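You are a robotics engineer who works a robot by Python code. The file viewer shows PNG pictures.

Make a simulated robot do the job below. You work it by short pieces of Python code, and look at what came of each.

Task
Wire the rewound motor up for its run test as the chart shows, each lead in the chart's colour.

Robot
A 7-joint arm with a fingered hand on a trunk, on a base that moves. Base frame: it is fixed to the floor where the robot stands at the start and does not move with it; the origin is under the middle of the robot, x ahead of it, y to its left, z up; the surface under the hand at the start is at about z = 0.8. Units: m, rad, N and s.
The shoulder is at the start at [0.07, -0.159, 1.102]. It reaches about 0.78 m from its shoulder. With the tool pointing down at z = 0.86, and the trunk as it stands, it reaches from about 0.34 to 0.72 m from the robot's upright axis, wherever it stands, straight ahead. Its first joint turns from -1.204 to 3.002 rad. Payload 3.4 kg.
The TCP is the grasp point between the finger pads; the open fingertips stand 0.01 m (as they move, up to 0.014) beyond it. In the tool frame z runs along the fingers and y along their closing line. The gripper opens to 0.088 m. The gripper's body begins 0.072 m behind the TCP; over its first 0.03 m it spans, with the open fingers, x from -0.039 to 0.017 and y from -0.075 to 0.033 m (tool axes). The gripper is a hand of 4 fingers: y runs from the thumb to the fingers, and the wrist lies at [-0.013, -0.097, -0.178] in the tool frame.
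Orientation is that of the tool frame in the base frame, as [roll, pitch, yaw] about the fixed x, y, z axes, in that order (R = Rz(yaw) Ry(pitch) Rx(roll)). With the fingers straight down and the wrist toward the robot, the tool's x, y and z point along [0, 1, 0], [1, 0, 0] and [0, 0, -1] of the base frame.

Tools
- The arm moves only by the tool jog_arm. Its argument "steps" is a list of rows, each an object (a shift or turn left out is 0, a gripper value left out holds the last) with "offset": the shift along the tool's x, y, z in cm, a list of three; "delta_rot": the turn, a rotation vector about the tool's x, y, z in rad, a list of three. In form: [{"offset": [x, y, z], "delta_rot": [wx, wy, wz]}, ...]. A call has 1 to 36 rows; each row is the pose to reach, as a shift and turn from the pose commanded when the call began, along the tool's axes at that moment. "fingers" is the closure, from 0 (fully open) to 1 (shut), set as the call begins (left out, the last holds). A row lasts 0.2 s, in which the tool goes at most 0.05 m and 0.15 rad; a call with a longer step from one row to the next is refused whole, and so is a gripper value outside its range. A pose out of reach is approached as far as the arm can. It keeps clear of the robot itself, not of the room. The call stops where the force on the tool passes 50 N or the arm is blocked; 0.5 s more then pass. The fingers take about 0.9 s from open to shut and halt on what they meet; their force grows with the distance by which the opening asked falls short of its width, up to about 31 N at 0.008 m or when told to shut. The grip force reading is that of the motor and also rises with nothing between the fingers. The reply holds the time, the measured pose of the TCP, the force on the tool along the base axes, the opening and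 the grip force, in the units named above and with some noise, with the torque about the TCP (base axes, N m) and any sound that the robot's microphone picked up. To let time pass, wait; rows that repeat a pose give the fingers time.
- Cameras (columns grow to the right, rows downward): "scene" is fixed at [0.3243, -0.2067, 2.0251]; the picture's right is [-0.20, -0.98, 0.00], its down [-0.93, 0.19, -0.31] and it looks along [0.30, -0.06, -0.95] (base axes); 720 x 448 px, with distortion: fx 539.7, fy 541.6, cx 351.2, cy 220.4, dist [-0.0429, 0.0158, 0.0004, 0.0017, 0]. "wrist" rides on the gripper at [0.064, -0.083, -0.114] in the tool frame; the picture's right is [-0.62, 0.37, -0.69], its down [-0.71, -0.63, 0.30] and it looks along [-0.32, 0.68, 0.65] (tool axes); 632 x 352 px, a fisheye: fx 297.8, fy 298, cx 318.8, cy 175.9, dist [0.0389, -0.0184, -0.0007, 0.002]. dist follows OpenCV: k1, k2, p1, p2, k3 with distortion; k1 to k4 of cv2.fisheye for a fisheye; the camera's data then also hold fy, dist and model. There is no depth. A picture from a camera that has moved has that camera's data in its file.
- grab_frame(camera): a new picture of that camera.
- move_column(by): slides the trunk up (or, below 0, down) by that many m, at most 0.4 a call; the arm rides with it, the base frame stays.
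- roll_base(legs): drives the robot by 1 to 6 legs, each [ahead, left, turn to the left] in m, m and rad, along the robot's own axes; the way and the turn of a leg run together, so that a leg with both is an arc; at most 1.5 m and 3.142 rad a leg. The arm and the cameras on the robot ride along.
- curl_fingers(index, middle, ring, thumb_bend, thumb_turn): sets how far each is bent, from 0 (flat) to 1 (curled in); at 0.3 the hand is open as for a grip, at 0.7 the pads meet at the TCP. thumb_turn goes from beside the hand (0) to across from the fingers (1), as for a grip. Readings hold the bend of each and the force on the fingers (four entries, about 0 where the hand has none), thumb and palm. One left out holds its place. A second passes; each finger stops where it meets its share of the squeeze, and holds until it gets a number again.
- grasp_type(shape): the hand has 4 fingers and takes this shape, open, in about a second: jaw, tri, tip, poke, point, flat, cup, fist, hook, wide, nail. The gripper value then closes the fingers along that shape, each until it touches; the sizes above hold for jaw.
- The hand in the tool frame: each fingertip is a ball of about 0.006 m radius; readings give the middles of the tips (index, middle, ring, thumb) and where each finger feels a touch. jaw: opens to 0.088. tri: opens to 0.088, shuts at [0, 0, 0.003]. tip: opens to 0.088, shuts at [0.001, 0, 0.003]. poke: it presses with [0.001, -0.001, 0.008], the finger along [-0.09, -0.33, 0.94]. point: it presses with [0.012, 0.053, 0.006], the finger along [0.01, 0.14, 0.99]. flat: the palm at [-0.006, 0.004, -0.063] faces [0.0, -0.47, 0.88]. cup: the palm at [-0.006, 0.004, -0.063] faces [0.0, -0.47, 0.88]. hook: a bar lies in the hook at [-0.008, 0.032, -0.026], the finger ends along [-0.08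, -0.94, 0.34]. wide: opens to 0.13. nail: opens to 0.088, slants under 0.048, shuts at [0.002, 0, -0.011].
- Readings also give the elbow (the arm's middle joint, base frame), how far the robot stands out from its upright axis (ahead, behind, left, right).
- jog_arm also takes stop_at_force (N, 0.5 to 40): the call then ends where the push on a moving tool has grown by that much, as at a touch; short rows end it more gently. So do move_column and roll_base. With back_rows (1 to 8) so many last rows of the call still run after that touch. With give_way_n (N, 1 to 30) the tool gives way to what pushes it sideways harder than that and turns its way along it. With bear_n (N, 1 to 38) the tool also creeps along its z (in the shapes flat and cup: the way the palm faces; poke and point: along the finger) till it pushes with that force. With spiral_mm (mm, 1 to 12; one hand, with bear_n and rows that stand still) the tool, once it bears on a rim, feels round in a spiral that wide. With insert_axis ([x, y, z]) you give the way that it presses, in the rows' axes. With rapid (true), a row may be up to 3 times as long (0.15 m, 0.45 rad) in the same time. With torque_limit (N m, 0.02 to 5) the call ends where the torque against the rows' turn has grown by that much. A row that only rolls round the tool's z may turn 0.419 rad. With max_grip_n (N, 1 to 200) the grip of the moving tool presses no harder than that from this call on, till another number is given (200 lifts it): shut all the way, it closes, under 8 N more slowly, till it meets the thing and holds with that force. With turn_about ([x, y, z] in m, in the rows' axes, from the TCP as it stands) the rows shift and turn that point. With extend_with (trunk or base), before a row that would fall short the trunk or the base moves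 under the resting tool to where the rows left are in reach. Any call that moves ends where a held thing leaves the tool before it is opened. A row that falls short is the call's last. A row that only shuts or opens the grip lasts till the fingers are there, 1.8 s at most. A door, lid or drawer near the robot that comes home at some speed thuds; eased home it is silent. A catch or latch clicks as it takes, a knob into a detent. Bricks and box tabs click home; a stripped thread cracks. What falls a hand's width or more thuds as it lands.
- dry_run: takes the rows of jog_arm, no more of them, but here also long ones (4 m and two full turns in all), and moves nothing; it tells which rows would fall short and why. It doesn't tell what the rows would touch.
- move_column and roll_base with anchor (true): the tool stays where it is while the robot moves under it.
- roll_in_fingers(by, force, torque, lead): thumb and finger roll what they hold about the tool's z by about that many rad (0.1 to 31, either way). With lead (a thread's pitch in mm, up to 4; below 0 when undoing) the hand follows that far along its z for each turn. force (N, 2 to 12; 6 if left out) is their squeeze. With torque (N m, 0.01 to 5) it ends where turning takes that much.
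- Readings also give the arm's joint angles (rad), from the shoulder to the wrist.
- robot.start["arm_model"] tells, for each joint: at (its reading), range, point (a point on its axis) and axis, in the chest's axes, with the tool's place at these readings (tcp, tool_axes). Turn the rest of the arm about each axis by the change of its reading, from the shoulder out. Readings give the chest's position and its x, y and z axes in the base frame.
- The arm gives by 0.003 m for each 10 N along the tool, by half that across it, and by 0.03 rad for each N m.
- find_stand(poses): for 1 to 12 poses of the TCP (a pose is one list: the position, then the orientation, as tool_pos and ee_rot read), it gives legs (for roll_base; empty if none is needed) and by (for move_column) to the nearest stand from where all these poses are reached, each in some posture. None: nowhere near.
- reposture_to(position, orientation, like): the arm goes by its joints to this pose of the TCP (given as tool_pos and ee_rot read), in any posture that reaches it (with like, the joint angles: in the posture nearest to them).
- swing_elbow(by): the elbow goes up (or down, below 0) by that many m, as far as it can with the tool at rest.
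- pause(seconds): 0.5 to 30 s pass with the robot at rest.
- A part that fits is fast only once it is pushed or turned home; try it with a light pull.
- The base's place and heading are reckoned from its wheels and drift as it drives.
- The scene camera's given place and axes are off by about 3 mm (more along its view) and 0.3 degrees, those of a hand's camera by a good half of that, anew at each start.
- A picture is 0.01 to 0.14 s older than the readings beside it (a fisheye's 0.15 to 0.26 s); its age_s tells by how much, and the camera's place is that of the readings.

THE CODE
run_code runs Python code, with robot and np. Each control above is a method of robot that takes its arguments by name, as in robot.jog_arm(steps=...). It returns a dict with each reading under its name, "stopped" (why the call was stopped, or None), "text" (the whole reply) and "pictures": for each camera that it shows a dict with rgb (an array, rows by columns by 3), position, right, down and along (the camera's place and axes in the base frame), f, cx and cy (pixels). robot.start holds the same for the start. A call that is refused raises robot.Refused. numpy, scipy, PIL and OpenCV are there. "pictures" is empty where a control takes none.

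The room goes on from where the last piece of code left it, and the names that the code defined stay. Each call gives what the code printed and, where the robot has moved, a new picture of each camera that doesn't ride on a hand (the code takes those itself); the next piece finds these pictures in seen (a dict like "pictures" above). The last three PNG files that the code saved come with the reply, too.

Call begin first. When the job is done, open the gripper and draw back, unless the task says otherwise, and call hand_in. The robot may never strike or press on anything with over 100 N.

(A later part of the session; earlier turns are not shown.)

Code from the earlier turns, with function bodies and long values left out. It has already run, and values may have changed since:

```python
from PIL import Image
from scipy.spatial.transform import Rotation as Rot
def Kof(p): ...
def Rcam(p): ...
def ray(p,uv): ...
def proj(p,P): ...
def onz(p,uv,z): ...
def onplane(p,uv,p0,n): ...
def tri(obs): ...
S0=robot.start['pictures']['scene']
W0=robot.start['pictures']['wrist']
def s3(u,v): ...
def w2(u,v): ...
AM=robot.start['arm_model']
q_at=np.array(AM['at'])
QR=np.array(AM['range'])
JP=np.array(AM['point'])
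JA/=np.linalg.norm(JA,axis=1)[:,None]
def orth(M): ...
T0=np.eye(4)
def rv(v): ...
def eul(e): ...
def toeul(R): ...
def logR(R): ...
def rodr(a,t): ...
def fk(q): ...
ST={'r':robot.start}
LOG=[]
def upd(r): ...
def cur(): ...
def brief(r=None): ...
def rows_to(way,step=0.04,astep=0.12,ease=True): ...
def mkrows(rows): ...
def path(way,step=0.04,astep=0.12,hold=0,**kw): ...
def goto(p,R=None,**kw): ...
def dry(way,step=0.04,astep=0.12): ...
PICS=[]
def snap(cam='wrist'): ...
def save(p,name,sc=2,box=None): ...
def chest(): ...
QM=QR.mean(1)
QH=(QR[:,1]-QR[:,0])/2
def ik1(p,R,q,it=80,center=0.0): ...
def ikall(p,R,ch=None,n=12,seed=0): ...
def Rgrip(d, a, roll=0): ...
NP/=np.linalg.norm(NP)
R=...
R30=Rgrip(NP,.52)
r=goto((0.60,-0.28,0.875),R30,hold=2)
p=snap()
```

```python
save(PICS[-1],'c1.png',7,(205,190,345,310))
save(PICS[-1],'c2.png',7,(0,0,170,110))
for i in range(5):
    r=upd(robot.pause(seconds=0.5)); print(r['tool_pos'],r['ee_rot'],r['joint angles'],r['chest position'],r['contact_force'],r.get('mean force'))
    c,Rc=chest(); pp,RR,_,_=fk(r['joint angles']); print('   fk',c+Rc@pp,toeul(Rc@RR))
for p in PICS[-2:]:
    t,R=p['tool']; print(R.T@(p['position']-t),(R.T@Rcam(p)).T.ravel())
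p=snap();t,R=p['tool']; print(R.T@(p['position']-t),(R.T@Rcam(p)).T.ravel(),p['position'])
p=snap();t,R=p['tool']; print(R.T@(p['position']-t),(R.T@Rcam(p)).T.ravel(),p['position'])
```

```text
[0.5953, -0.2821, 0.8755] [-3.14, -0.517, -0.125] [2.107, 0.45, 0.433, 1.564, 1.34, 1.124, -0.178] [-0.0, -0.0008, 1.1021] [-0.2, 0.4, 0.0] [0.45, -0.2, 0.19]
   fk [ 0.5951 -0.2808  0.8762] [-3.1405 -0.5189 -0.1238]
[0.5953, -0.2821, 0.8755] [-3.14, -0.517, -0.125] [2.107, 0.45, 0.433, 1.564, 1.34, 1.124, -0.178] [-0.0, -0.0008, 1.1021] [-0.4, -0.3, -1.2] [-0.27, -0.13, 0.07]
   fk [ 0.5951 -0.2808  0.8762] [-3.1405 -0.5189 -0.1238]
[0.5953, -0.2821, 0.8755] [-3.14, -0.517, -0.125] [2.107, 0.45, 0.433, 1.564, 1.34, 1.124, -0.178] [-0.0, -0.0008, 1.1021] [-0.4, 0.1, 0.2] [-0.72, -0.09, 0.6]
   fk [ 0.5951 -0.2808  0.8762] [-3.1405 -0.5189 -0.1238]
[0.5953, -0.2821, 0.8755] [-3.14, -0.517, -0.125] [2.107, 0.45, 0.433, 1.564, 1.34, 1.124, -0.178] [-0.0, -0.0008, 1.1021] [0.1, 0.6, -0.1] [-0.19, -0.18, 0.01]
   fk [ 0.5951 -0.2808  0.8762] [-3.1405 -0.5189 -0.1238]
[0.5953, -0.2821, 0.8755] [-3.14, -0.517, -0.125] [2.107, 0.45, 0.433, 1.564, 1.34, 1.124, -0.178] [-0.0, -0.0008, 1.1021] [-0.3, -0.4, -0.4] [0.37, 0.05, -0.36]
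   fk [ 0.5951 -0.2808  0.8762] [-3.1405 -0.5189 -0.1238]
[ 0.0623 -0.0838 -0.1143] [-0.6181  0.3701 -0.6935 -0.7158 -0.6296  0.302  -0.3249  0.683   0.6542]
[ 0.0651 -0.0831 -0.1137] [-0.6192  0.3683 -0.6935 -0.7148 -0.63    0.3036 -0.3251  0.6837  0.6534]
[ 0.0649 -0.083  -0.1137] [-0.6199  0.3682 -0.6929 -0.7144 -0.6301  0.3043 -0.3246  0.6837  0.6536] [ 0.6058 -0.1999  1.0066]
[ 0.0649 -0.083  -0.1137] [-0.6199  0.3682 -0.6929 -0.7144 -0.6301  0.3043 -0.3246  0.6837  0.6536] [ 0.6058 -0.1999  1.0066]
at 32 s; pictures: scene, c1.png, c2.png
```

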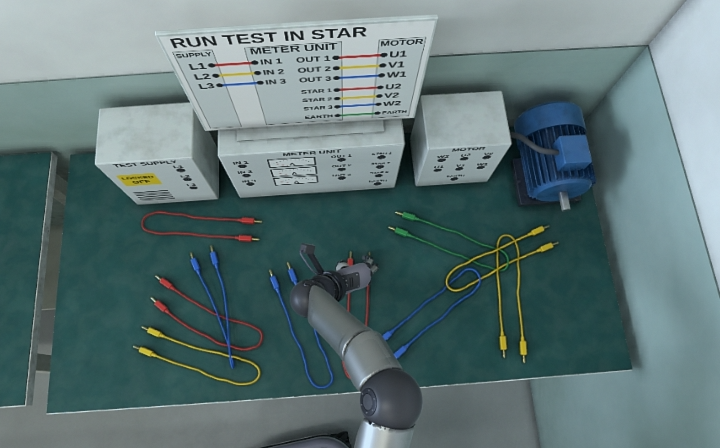

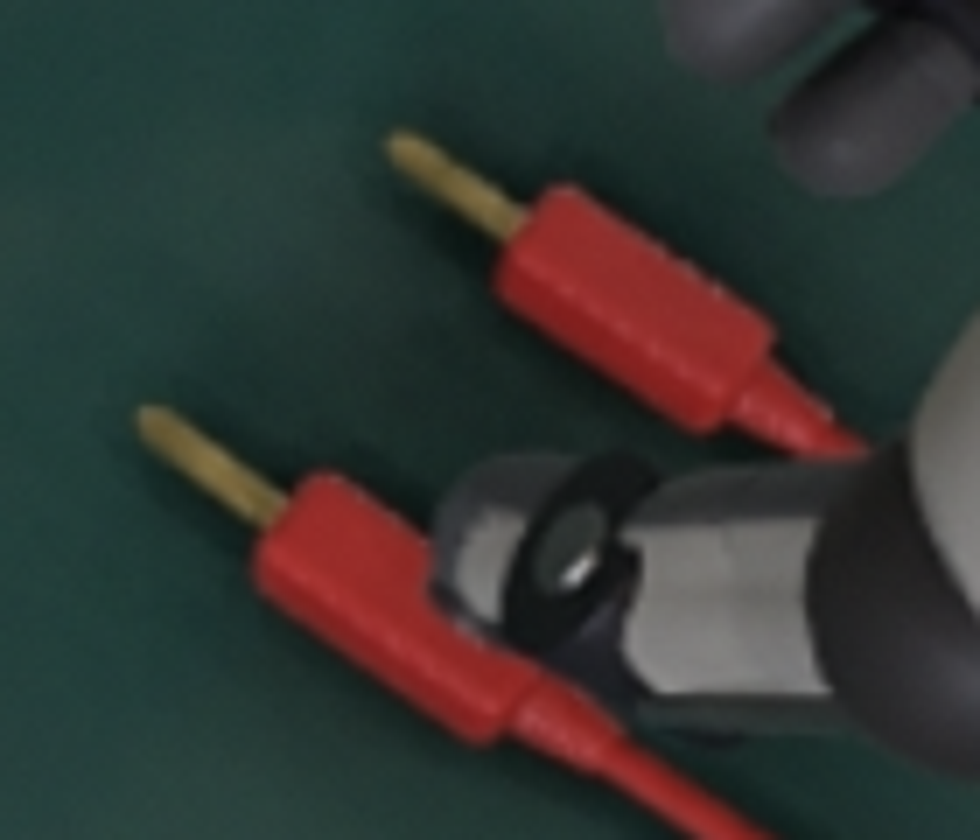

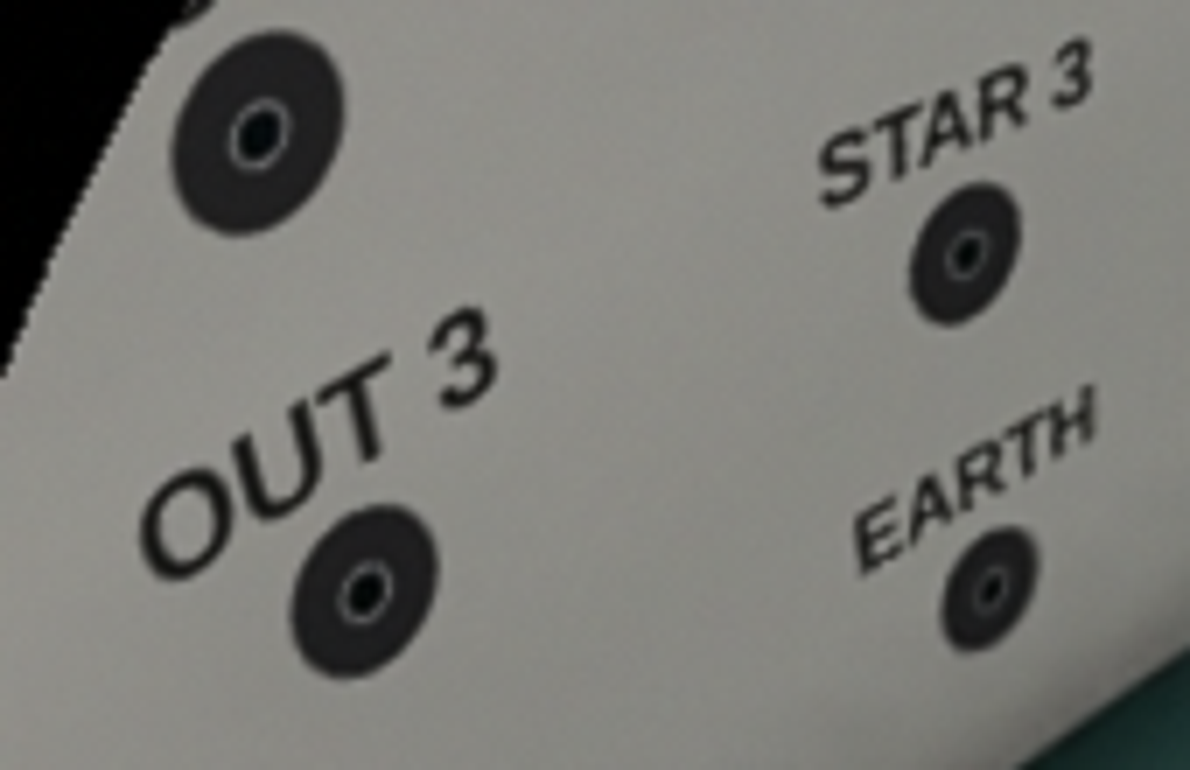

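```python
A,B=PICS[3],PICS[4]
print([ (p['id'],p['position']) for p in PICS])
for n,a,b in [('OUT2',(134,226),(74,37)),('OUT3',(167,316),(104,169)),('STAR3',(299,212),(276,72)),('EARTH',(308,282),(283,168)),('mEARTH',(488,144),(496,52)),('g1tip',(440,326),(433,228)),('g2tip',(470,380),(470,283)),('r1tip',(461,567),(450,498)),('r2tip',(515,502),(521,421)),('metcorner',(359,281),(345,181)),('motc',(411,236),(406,140))]:
    print(n,tri([(A,w2(*a)),(B,w2(*b))]))
def c7(u,v): return np.array([205+(u+.5)/7-.5,190+(v+.5)/7-.5])
for n,uv,z in [('tip',(386,138),.826),('pinbase',(518,222),.826),('topFL',(503,255),.832),('topFR',(562,183),.832),('topBR',(778,333),.832),('topBL',(718,405),.832),('botBL',(703,433),.82),('botFL',(497,292),.82)]:
    print(n,onz(B,c7(*uv),z))
S=seen['scene']
for k,v in dict(tFL=(140,1240),tFR=(1895,1108),tBL=(212,465)).items(): print(k,onz(S0,s3(*v),0.82))
print(onz(S,(330,436),0.25),onz(S,(330,436),0.35),onz(S,(330,436),0.1))
print('cam housing',onz(S,(305,243),1.01),onz(S,(313,246),1.01),onz(S,(300,248),1.01), proj(S,B['position']))
save(S,'c1.png',6,(270,220,420,330))
save(S,'c2.png',5,(380,190,580,380))
save(S,'c3.png',5,(230,380,450,448))
```

```text
[(0, array([0.3668, 0.1449, 1.298 ])), (1, array([0.3668, 0.1449, 1.298 ])), (2, array([0.3668, 0.1449, 1.298 ])), (3, array([ 0.6099, -0.1961,  1.0807])), (4, array([ 0.6058, -0.1998,  1.0065])), (5, array([ 0.6058, -0.1999,  1.0066])), (6, array([ 0.6058, -0.1999,  1.0066]))]
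OUT2 (array([ 0.7883, -0.2924,  0.9377]), [array([ 0., -0.]), array([-0.,  0.])])
OUT3 (array([ 0.7887, -0.2927,  0.888 ]), [array([-0.1,  0.1]), array([ 0.1, -0.1])])
STAR3 (array([ 0.7775, -0.3756,  0.8888]), [array([-0.3,  0.1]), array([ 0.3, -0.1])])
EARTH (array([ 0.779 , -0.3773,  0.8381]), [array([-0.2,  0. ]), array([ 0.2, -0. ])])
mEARTH (array([ 0.7563, -0.5623,  0.8377]), [array([-0.3, -0. ]), array([0.4, 0. ])])
g1tip (array([ 0.7101, -0.4082,  0.8096]), [array([-0.9,  0.1]), array([ 1. , -0.1])])
g2tip (array([ 0.6756, -0.3789,  0.8141]), [array([-0.2,  0. ]), array([0.2, 0. ])])
r1tip (array([ 0.6354, -0.278 ,  0.8241]), [array([-0.4,  0. ]), array([ 0.5, -0.1])])
r2tip (array([ 0.6259, -0.3207,  0.8179]), [array([-0.6, -0.1]), array([0.8, 0.1])])
metcorner (array([ 0.7713, -0.4158,  0.8094]), [array([-0.,  0.]), array([ 0., -0.])])
motc (array([ 0.765 , -0.4686,  0.8097]), [array([-0.4,  0. ]), array([ 0.5, -0. ])])
tip [ 0.6262 -0.3159  0.826 ]
pinbase [ 0.6104 -0.3129  0.826 ]
topFL [ 0.6103 -0.305   0.832 ]
topFR [ 0.6078 -0.3154  0.832 ]
topBR [ 0.5825 -0.3087  0.832 ]
topBL [ 0.5858 -0.2986  0.832 ]
botBL [ 0.585  -0.3017  0.82  ]
botFL [ 0.6097 -0.3078  0.82  ]
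tFL [0.4126 0.4419 0.82  ]
tFR [ 0.2525 -0.8139  0.82  ]
tBL [1.011  0.3643 0.82  ]
[ 0.2175 -0.1179  0.25  ] [ 0.2235 -0.1229  0.35  ] [ 0.2085 -0.1104  0.1   ]
cam housing [ 0.6181 -0.1742  1.01  ] [ 0.609  -0.1885  1.01  ] [ 0.6101 -0.1629  1.01  ] [319.1128 246.9219]
at 32 s; pictures: c1.png, c2.png, c3.png
```

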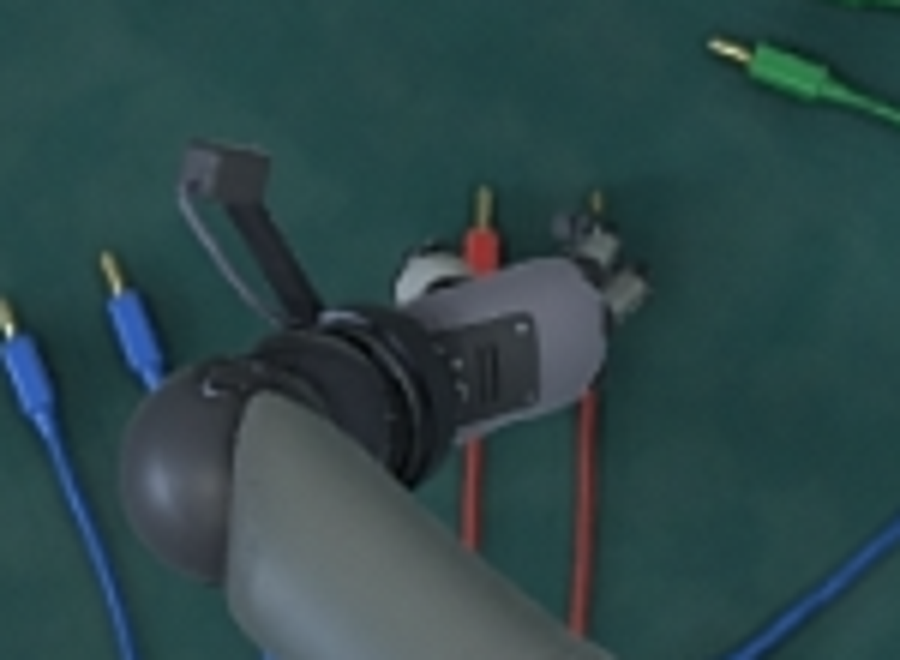

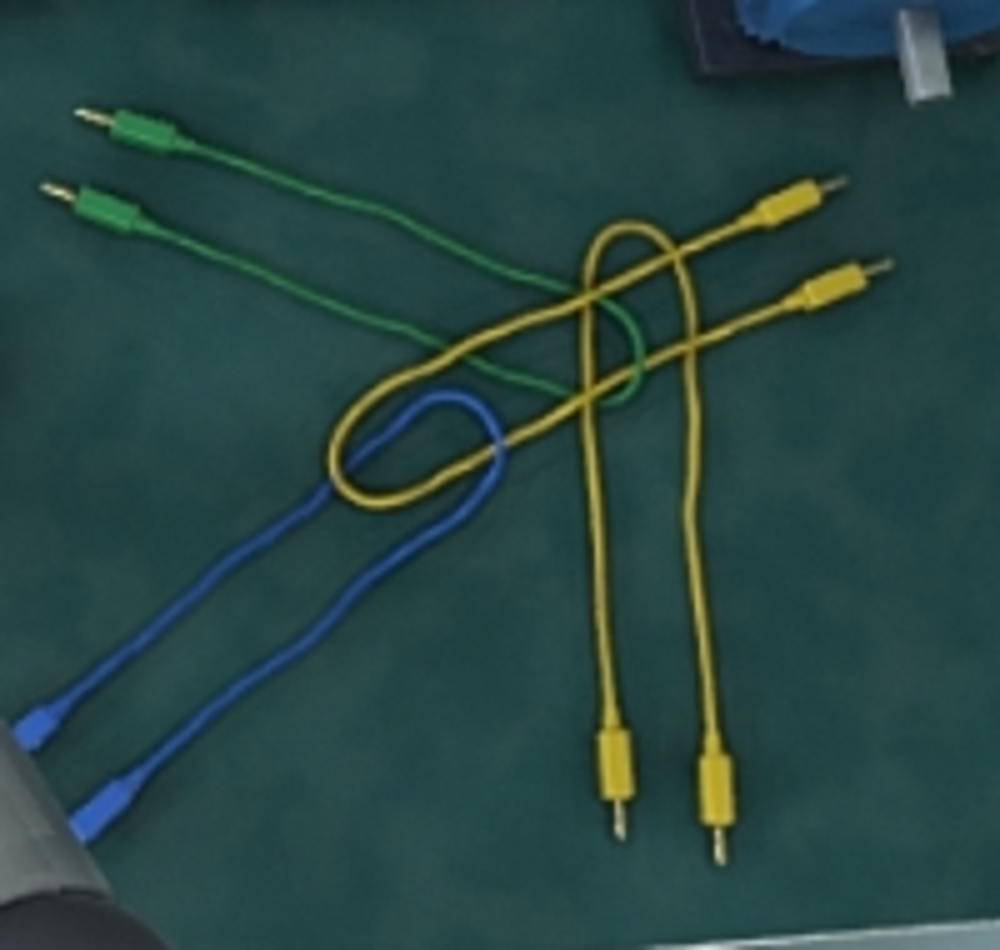

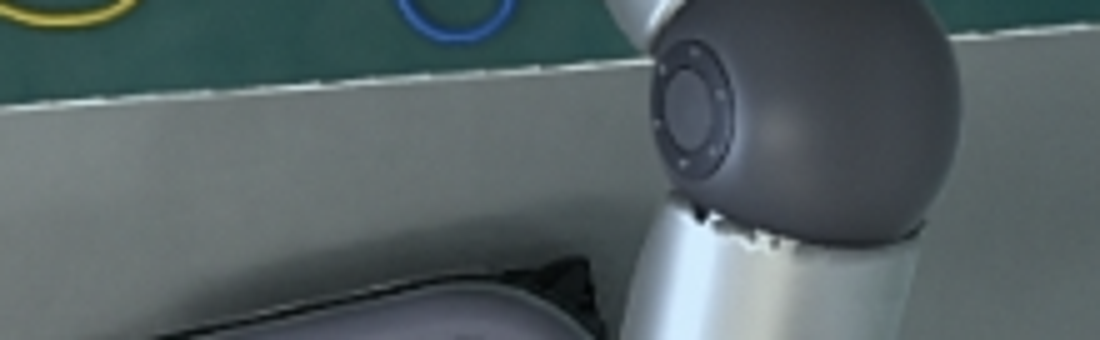

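```python
CAM_T=np.array([0.064,-0.0835,-0.114])
CAM_R=orth(np.array([[-0.6195,0.3685,-0.6932],[-0.7147,-0.6300,0.3037],[-0.3248,0.6836,0.6537]]).T)
def look_poses(cpos,target,pix=(170,180),n=12):
    cam=dict(W0); cam['right'],cam['down'],cam['along']=np.eye(3)
    dc=ray(cam,pix); dt=CAM_R@dc
    dw=np.array(target,float)-cpos; dw/=np.linalg.norm(dw)
    ax=np.cross(dt,dw); R0=rv(ax/np.linalg.norm(ax)*np.arccos(dt@dw))
    for k in range(n):
        R=rv(dw*2*np.pi*k/n)@R0
        yield np.array(cpos)-R@CAM_T,R
qn=np.array(ST['r']['joint angles'])
for cp in [(0.28,0.3,1.0),(0.2,0.3,0.95),(0.2,-0.55,0.95)]:
    for p,R in look_poses(cp,(0.2,0,0.55)):
        o=ikall(p,R,n=4)
        if o:
            m,q,el=min(o,key=lambda x:np.abs(x[1]-qn).sum()); print(cp,np.round(p,2),np.round(toeul(R),2),round(m,2),np.round(q,2),np.round(el,2),'wrist',np.round(p+R@[-0.013,-0.097,-0.178],2))
```

```text
(0.2, -0.55, 0.95) [ 0.13 -0.43  0.87] [-1.84  0.42 -0.33] 0.02 [-0.61  2.26  1.89  1.59 -2.84  1.38 -2.78] [ 0.17 -0.39  1.23] wrist [ 0.13 -0.59  1.01]
(0.2, -0.55, 0.95) [ 0.14 -0.41  0.9 ] [-2.11  0.78 -0.79] 0.27 [ 1.08  2.2   1.51  1.7   2.37  1.74 -1.28] [-0.06 -0.4   1.17] wrist [ 0.15 -0.57  1.04]
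(0.2, -0.55, 0.95) [ 0.17 -0.4   0.92] [-2.71  0.94 -1.57] 0.17 [ 1.09  2.14  1.59  1.72  2.47  1.84 -0.63] [-0.04 -0.41  1.16] wrist [ 0.19 -0.56  1.05]
(0.2, -0.55, 0.95) [ 0.21 -0.4   0.92] [ 2.97  0.78 -2.35] 0.09 [1.31 2.02 1.53 1.64 2.53 1.92 0.06] [-0.02 -0.42  1.13] wrist [ 0.23 -0.56  1.05]
(0.2, -0.55, 0.95) [ 0.24 -0.4   0.91] [ 2.7   0.42 -2.81] 0.07 [1.69 1.9  1.27 1.49 2.55 1.94 0.68] [ 0.01 -0.43  1.09] wrist [ 0.26 -0.57  1.03]
(0.2, -0.55, 0.95) [ 0.26 -0.42  0.89] [ 2.63  0.   -3.14] 0.05 [ 2.13  0.77 -0.86  1.29 -2.45  1.96  0.08] [ 0.24 -0.37  1.18] wrist [ 0.28 -0.59  1.  ]
(0.2, -0.55, 0.95) [ 0.27 -0.44  0.86] [ 2.7  -0.42  2.82] 0.25 [ 2.42  1.22 -0.48  1.09  0.24 -1.75 -2.14] [ 0.14 -0.43  1.15] wrist [ 0.27 -0.62  0.97]
(0.2, -0.55, 0.95) [ 0.26 -0.46  0.84] [ 2.97 -0.78  2.35] 0.31 [ 2.23  1.34 -0.27  0.94  0.18 -1.7  -1.63] [ 0.13 -0.43  1.11] wrist [ 0.25 -0.64  0.94]
(0.2, -0.55, 0.95) [ 0.23 -0.48  0.82] [-2.71 -0.94  1.57] 0.37 [ 2.13  1.33 -0.37  0.91  0.28 -1.63 -1.27] [ 0.13 -0.43  1.11] wrist [ 0.21 -0.65  0.93]
(0.2, -0.55, 0.95) [ 0.19 -0.48  0.81] [-2.11 -0.78  0.8 ] 0.44 [ 2.13  1.22 -0.69  1.02  0.49 -1.56 -0.98] [ 0.15 -0.43  1.12] wrist [ 0.17 -0.65  0.93]
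(0.2, -0.55, 0.95) [ 0.16 -0.47  0.82] [-1.84 -0.42  0.33] 0.5 [ 2.13  1.09 -0.95  1.21  0.61 -1.51 -0.67] [ 0.17 -0.42  1.15] wrist [ 0.14 -0.63  0.95]
at 32 s; pictures: none, as the robot has not moved
```

```python
for yaw in (-0.5,-0.9,-1.3):
  for p in [(0.36,0.0,1.0),(0.42,-0.15,1.0),(0.45,-0.25,1.0)]:
    R=Rgrip((np.cos(yaw),np.sin(yaw),0),0.0)
    o=ikall(p,R,n=4)
    if o:
        m,q,el=min(o,key=lambda x:np.abs(x[1]-qn).sum()); print(yaw,p,round(m,2),np.round(q,2),np.round(el,2))
R=Rgrip((np.cos(-1.3),np.sin(-1.3),0),0.0)
print(dry([((0.55,-0.28,1.0),R30),((0.42,-0.15,1.0),R)]))
```

```text
-0.5 (0.36, 0.0, 1.0) 0.18 [2.25 0.13 1.1  1.71 2.37 1.83 0.21] [ 0.3  -0.17  1.27]
-0.5 (0.42, -0.15, 1.0) 0.27 [ 2.44  0.38  0.7   1.77  2.21  1.74 -0.21] [ 0.26 -0.25  1.29]
-0.5 (0.45, -0.25, 1.0) 0.34 [ 2.51  0.47  0.45  1.69  2.09  1.66 -0.49] [ 0.24 -0.28  1.29]
-0.9 (0.36, 0.0, 1.0) 0.15 [2.13 0.21 1.17 1.64 2.46 1.86 0.57] [ 0.31 -0.19  1.24]
-0.9 (0.42, -0.15, 1.0) 0.18 [2.35 0.42 0.73 1.64 2.35 1.82 0.08] [ 0.27 -0.26  1.27]
-0.9 (0.45, -0.25, 1.0) 0.22 [ 2.42  0.47  0.46  1.51  2.27  1.78 -0.24] [ 0.26 -0.27  1.28]
-1.3 (0.36, 0.0, 1.0) 0.18 [1.98 0.34 1.31 1.62 2.48 1.82 0.98] [ 0.32 -0.23  1.2 ]
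-1.3 (0.42, -0.15, 1.0) 0.13 [2.23 0.53 0.85 1.55 2.44 1.88 0.46] [ 0.28 -0.28  1.24]
-1.3 (0.45, -0.25, 1.0) 0.11 [2.32 0.55 0.55 1.37 2.39 1.89 0.09] [ 0.27 -0.29  1.25]
every row is in reach
fingertips at the last pose, as now bent (base frame): [[0.402, -0.161, 0.995], [0.398, -0.148, 0.996], [0.422, -0.127, 1.045], [0.446, -0.142, 0.996]]
at 32 s; pictures: scene
```

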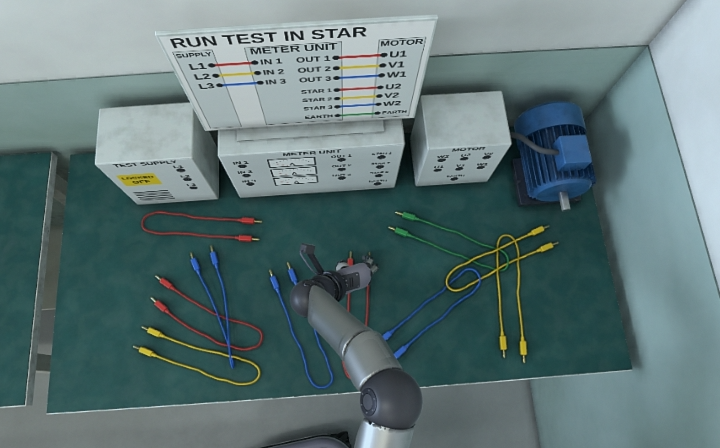

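```python
r=path([((0.55,-0.28,1.0),R30),((0.42,-0.05,1.0),R),((0.33,0.12,0.98),R)],hold=2);brief()
p=snap();save(p,'w1.png')
R2=Rgrip((np.cos(-1.3),np.sin(-1.3),0),0.0,0.5)
print(R2)
print(dry([((0.30,0.15,0.98),R2)]))
```

```text
t 37.4 stop None pos [0.3319, 0.1237, 0.9804] rot [3.137, 0.004, -1.294] F [0.6, -0.2, 0.5] open 0.0326 gf 0.0 q [ 2.04 -0.09  1.21  1.37  2.67  1.67  0.98]
[[ 0.2675 -0.8456  0.462 ]
 [-0.9636 -0.2348  0.1282]
 [ 0.     -0.4794 -0.8776]]
every row is in reach
fingertips at the last pose, as now bent (base frame): [[0.285, 0.136, 0.963], [0.28, 0.15, 0.964], [0.278, 0.164, 1.02], [0.323, 0.154, 0.987]]
at 37 s; pictures: scene, w1.png
```

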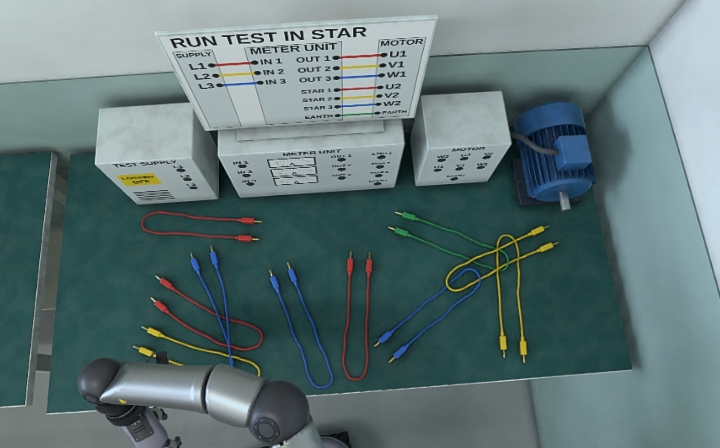

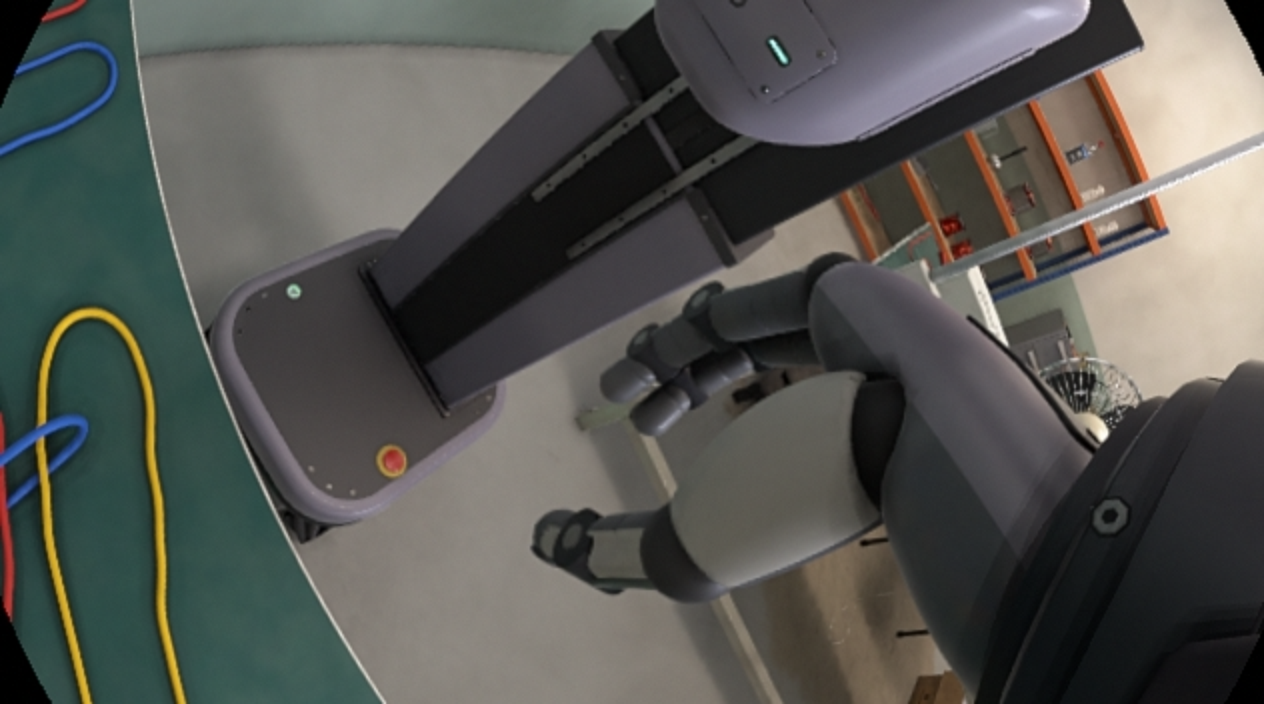

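```python
RS=eul([np.pi,0,np.pi/2])
r=path([((0.42,-0.05,1.05),Rgrip(NP,0)),((0.40,-0.05,1.02),RS)],hold=1);brief()
r=upd(robot.roll_base(legs=[[-0.15,0,-0.124]]));brief();print(r['robot x, y, heading'])
p0,R0=cur()
print(dry([(p0+[0,0,-0.2],R0)]))
```

```text
t 44.0 stop None pos [0.3986, -0.0493, 1.0195] rot [3.137, 0.0, 1.574] F [-0.4, -0.1, 0.1] open 0.0326 gf 0.1 q [ 2.54  0.74  1.    2.37  1.48  1.16 -1.56]
t 45.7 stop None pos [0.2424, -0.0876, 1.0207] rot [3.136, -0.001, 1.452] F [-0.7, -0.1, -0.1] open 0.0326 gf 0.1 q [ 2.54  0.74  1.    2.37  1.48  1.16 -1.56]
[-0.1505, 0.0079, -0.127]
every row is in reach
fingertips at the last pose, as now bent (base frame): [[0.266, -0.084, 0.816], [0.264, -0.098, 0.817], [0.234, -0.109, 0.866], [0.217, -0.086, 0.817]]
at 46 s; pictures: scene
```

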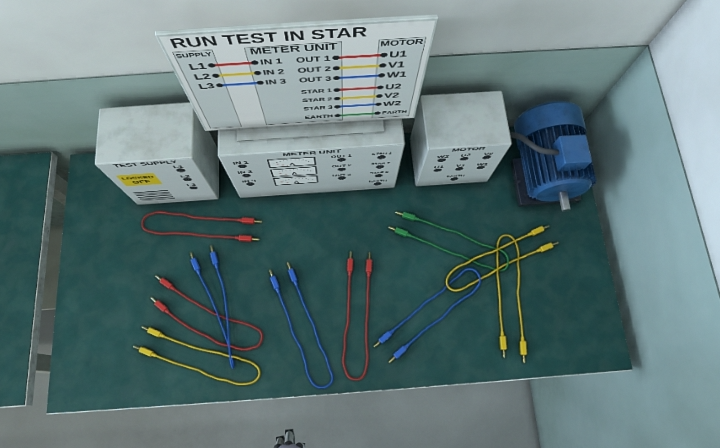

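```python
print(ST['r']['stands out'],ST['r']['elbow'])
SC0=seen['scene']
r=upd(robot.move_column(by=-0.36));brief()
p=snap();save(p,'w1.png')
r=upd(robot.move_column(by=0.36));brief()
print(r['trunk travel left (down, up)'])
```

```text
[0.452, 0.248, 0.244, 0.403] [0.0218, -0.3424, 1.2777]
t 50.7 stop None pos [0.2425, -0.0881, 0.6618] rot [3.136, -0.001, 1.452] F [-0.1, 0.1, -0.6] open 0.0326 gf 0.0 q [ 2.54  0.74  1.    2.37  1.48  1.16 -1.56]
t 55.6 stop None pos [0.2424, -0.0878, 1.0206] rot [3.138, -0.001, 1.452] F [0.4, 0.1, -0.4] open 0.0326 gf 0.0 q [ 2.54  0.74  1.    2.37  1.48  1.16 -1.56]
[-0.725, 0.115]
at 56 s; pictures: scene, w1.png
```

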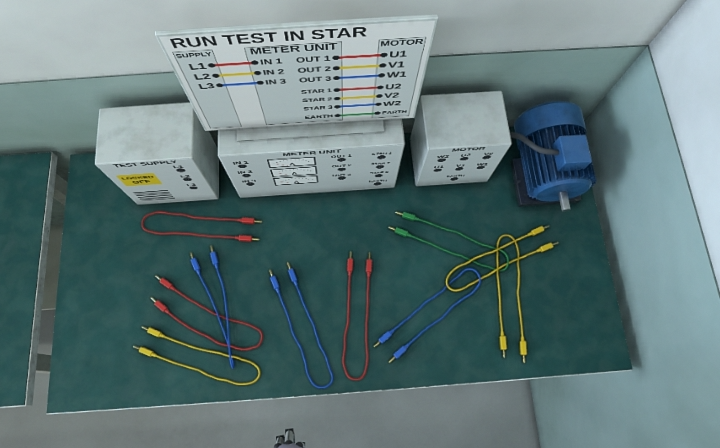

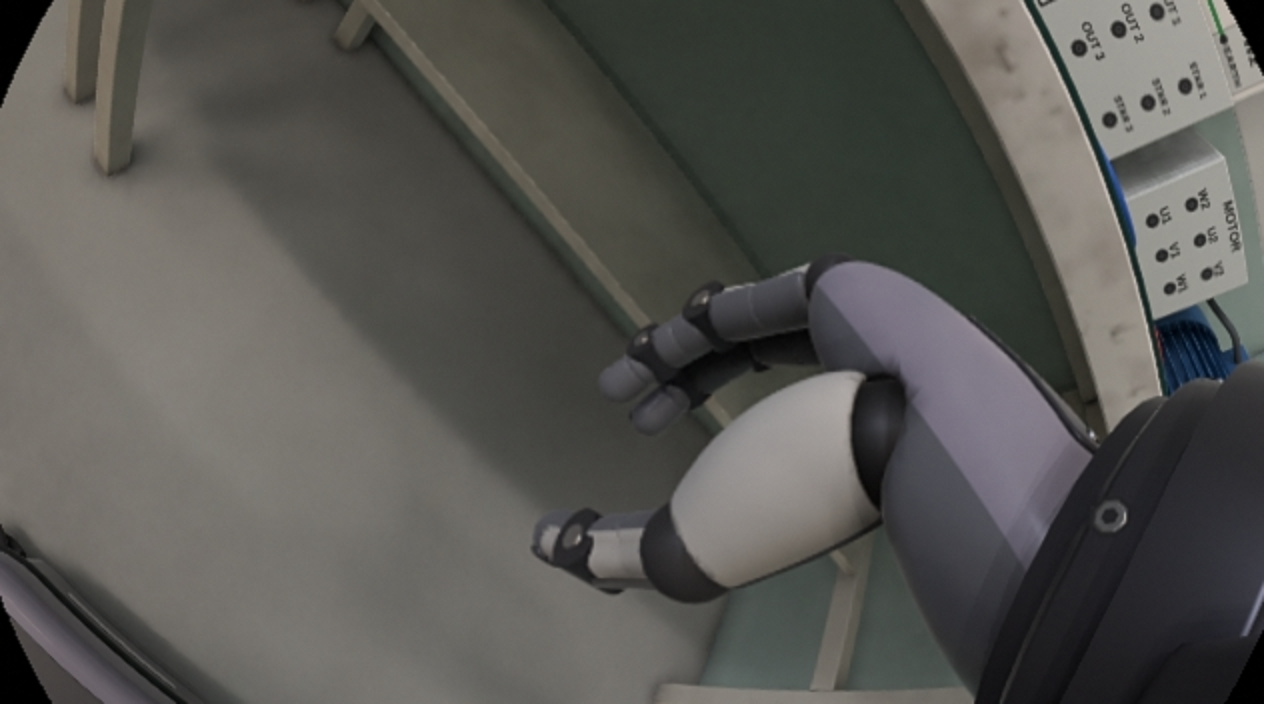

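```python
p=PICS[-1]
VP=np.array([-NP[1],NP[0],0])
def uvz(P): P=np.array(P); return np.stack([P@NP,P@VP,P[...,2]],-1)
def xyz(u,v,z): return u*NP+v*VP+np.array([0,0,z])
for n,uv,z in [('legFL',(112,175),0),('legBL',(348,50),0),('legFR',(655,690),0),('wallcorner',(728,595),0),('shelf',(640,320),0.15),('shelf',(640,320),0.25),('shelf',(420,60),0.15),('shelf',(420,60),0.25)]:
    print(n,uvz(onz(p,w2(*uv),z)))
print(uvz(onz(S0,s3(1895,1108),.815)),uvz(onz(S0,s3(140,1240),.815)))
p=PICS[-2]
print('chest bottom', ray(p,w2(760,140)),p['position'])
for uv in [(690,85),(760,140),(850,143),(660,20)]:
    print(onplane(p,w2(*uv),(0,0.06,0),(0,1,0)),onplane(p,w2(*uv),(0,0.0,0),(0,1,0)))
print(onz(p,w2(430,365),0.25),onz(p,w2(390,310),0.25),onz(p,w2(320,515),0.25),onz(p,w2(500,390),0.25))
```

```text
legFL [0.4423 0.4219 0.    ]
legBL [0.9248 0.426  0.    ]
legFR [ 0.4597 -0.7388  0.    ]
wallcorner [ 0.7211 -0.8326  0.    ]
shelf [ 0.8833 -0.2706  0.15  ]
shelf [ 0.7687 -0.2261  0.25  ]
shelf [0.8826 0.2809 0.15  ]
shelf [0.7681 0.2371 0.25  ]
[ 0.353  -0.7781  0.815 ] [0.3536 0.4931 0.815 ]
chest bottom [-0.9313 -0.0842 -0.3543] [0.4288 0.0831 1.0951]
[0.3338 0.06   1.0531] [0.087  0.     0.9439]
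[0.1734 0.06   0.9979] [-0.4901  0.      0.7456]
[-1.7288  0.06    0.5737] [-7.3329  0.     -0.7807]
[0.3676 0.06   1.0691] [0.2085 0.     1.0017]
[-0.0831  0.0486  0.25  ] [-0.0693 -0.0609  0.25  ] [0.2028 0.1483 0.25  ] [-0.1786  0.1459  0.25  ]
at 56 s; pictures: none, as the robot has not moved
```

```python
def base():
    x,y,h=ST['r']['robot x, y, heading']; a=uvz([x,y,0]); return np.array([a[0],a[1],h])
def base_to(u,v,**kw):
    x,y,h=ST['r']['robot x, y, heading']; d=xyz(u,v,0)-[x,y,0]
    leg=[float(d[0]*np.cos(h)+d[1]*np.sin(h)),float(-d[0]*np.sin(h)+d[1]*np.cos(h)),0.0]
    r=upd(robot.roll_base(legs=[leg],**kw))
    if r['stopped']: print('BASE STOPPED',r['stopped'])
    return r
def settle(s=0.5): return upd(robot.pause(seconds=s))
r=base_to(0.18,-0.10);brief();print(base(),r['elbow'])
r=path([(xyz(0.62,-0.2,1.0),Rgrip(NP,0.1)),(xyz(0.68,-0.2,0.98),R30)],hold=2);brief()
CAL=[]
settle();p=snap();CAL.append(p);save(p,'w1.png')
```

```text
t 57.9 stop None pos [0.5523, -0.2199, 1.0211] rot [3.137, 0.0, 1.446] F [0.0, 0.1, 1.1] open 0.0326 gf 0.1 q [ 2.54  0.74  1.    2.37  1.49  1.16 -1.56]
[ 0.1803 -0.0975 -0.122 ] [0.3303, -0.4712, 1.2768]
t 61.9 stop None pos [0.6497, -0.2837, 0.9772] rot [-3.135, -0.519, -0.13] F [-0.3, -0.5, -0.4] open 0.0326 gf 0.1 q [ 2.4   0.25  0.75  1.95  1.61  1.42 -0.01]
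at 62 s; pictures: scene, w1.png
```

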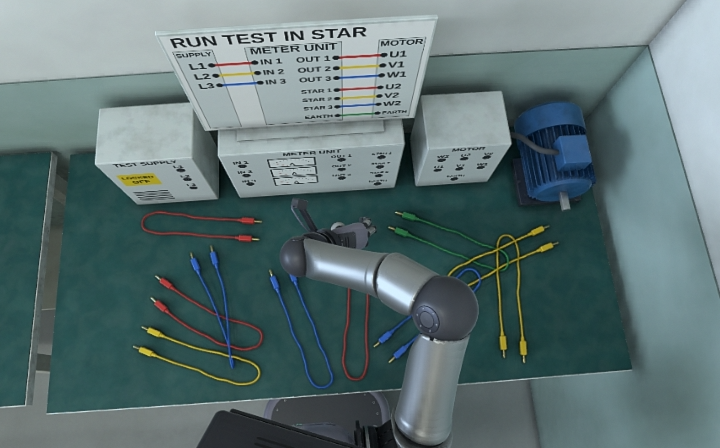

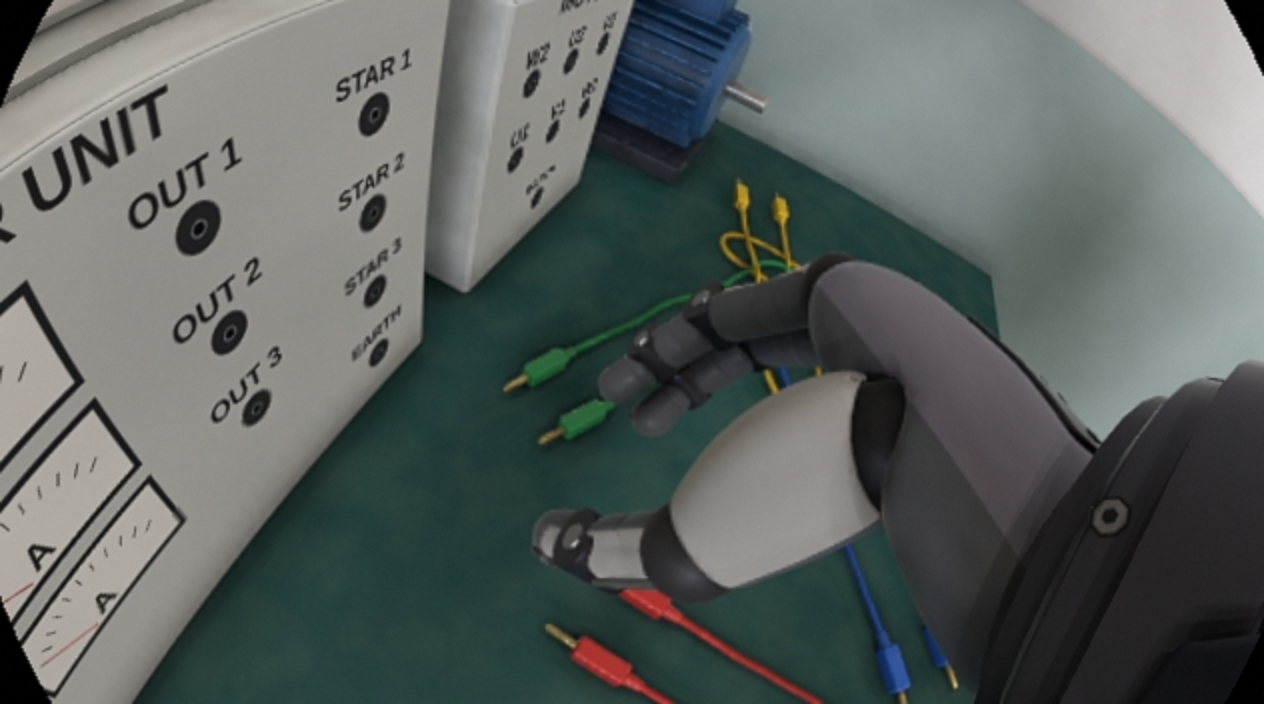

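```python
def Ruv(yaw=0,a=0.52,roll=0):
    return Rgrip(np.cos(yaw)*NP+np.sin(yaw)*VP,a,roll)
views=[(0.72,-0.25,0.92,0,.52,0),(0.72,-0.36,0.98,0,.6,0),(0.72,-0.47,0.95,0,.6,0),(0.68,-0.47,0.93,0.4,.8,0),(0.68,-0.38,0.96,0.9,.5,0),(0.68,-0.28,0.96,1.2,.3,-0.2),(0.66,-0.33,0.93,0.3,.9,0.3),(0.70,-0.17,0.9,0,.52,0)]
for u,v,z,yw,a,ro in views:
    t=dry([(xyz(u,v,z),Ruv(yw,a,ro))])
    if not t.startswith('every row'): print('skip',t);continue
    r=goto(xyz(u,v,z),Ruv(yw,a,ro),hold=1);settle();brief()
    print('   err',(np.array(ST['r']['tool_pos'])-xyz(u,v,z))*1000, logR(cur()[1]@Ruv(yw,a,ro).T))
    p=snap();CAL.append(p)
def montage(ims,name,cols=2,sc=1.0):
    ims=[i['rgb'] if isinstance(i,dict) else np.array(i) for i in ims]
    h=max(i.shape[0] for i in ims);w=max(i.shape[1] for i in ims);rows=-(-len(ims)//cols)
    M=np.zeros((rows*h,cols*w,3),np.uint8)
    for k,i in enumerate(ims): M[k//cols*h:k//cols*h+i.shape[0],k%cols*w:k%cols*w+i.shape[1]]=i
    save(M,name,sc)
montage(CAL,'m.png',3)
```

```text
t 64.1 stop None pos [0.6838, -0.3402, 0.9207] rot [3.138, -0.517, -0.126] F [-0.1, -0.2, -0.1] open 0.0326 gf 0.1 q [ 2.26  0.3   0.6   1.85  1.44  1.29 -0.04]
   err [ 1.0395 -1.4698  0.7   ] [-0.0027  0.0034 -0.0014]
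t 66.0 stop None pos [0.6694, -0.4474, 0.9811] rot [3.138, -0.608, -0.121] F [-0.2, 0.0, -0.5] open 0.0326 gf 0.0 q [ 2.52  0.6   0.42  1.98  1.26  1.22 -0.18]
   err [0.4999 0.4534 1.1   ] [-0.0039 -0.0076  0.0033]
t 67.6 stop None pos [0.6539, -0.5544, 0.9514] rot [3.137, -0.596, -0.12] F [-0.2, 0.2, -0.1] open 0.0326 gf 0.2 q [ 2.57  0.81  0.19  1.91  1.08  1.05 -0.32]
   err [-1.1397  2.5767  1.4   ] [-0.0033  0.0044  0.0038]
t 69.6 stop None pos [0.6149, -0.5535, 0.9308] rot [-3.136, -0.804, 0.26] F [-0.8, -0.1, 0.5] open 0.0326 gf 0.0 q [ 2.96  1.04 -0.32  2.13  0.36  0.68 -0.12]
   err [-0.4585 -1.5634  0.8   ] [ 0.0048 -0.0028 -0.0096]
t 71.7 stop None pos [0.6272, -0.4613, 0.958] rot [-3.135, -0.497, 0.776] F [-0.1, 0.7, -0.9] open 0.0326 gf 0.1 q [ 2.85  0.55 -0.24  2.13  0.47  0.2  -0.24]
   err [ 0.5012  1.3539 -2.    ] [0.002  0.0062 0.0055]
t 73.7 stop None pos [0.6388, -0.3647, 0.9606] rot [2.931, -0.293, 1.134] F [-0.6, -0.1, -0.4] open 0.0326 gf 0.1 q [ 2.77  0.37  0.01  2.28  0.39  0.47 -0.28]
   err [-0.4992 -1.2491  0.6   ] [-0.0014 -0.001  -0.0015]
t 76.7 stop None pos [0.614, -0.4103, 0.9305] rot [-2.681, -0.844, -0.18] F [-0.4, 0.3, 0.2] open 0.0326 gf 0.0 q [2.69 0.88 0.07 2.39 0.56 0.9  0.32]
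   err [0.8416 0.2323 0.5   ] [-0.0005  0.0017  0.002 ]
t 78.9 stop None pos [0.6734, -0.2559, 0.8994] rot [-3.14, -0.52, -0.129] F [0.5, 0.4, 0.2] open 0.0326 gf 0.0 q [2.18 0.07 0.69 1.79 1.55 1.34 0.11]
   err [ 0.3998  0.9477 -0.6   ] [ 0.0014 -0.0002 -0.0019]
at 79 s; pictures: scene, m.png
```

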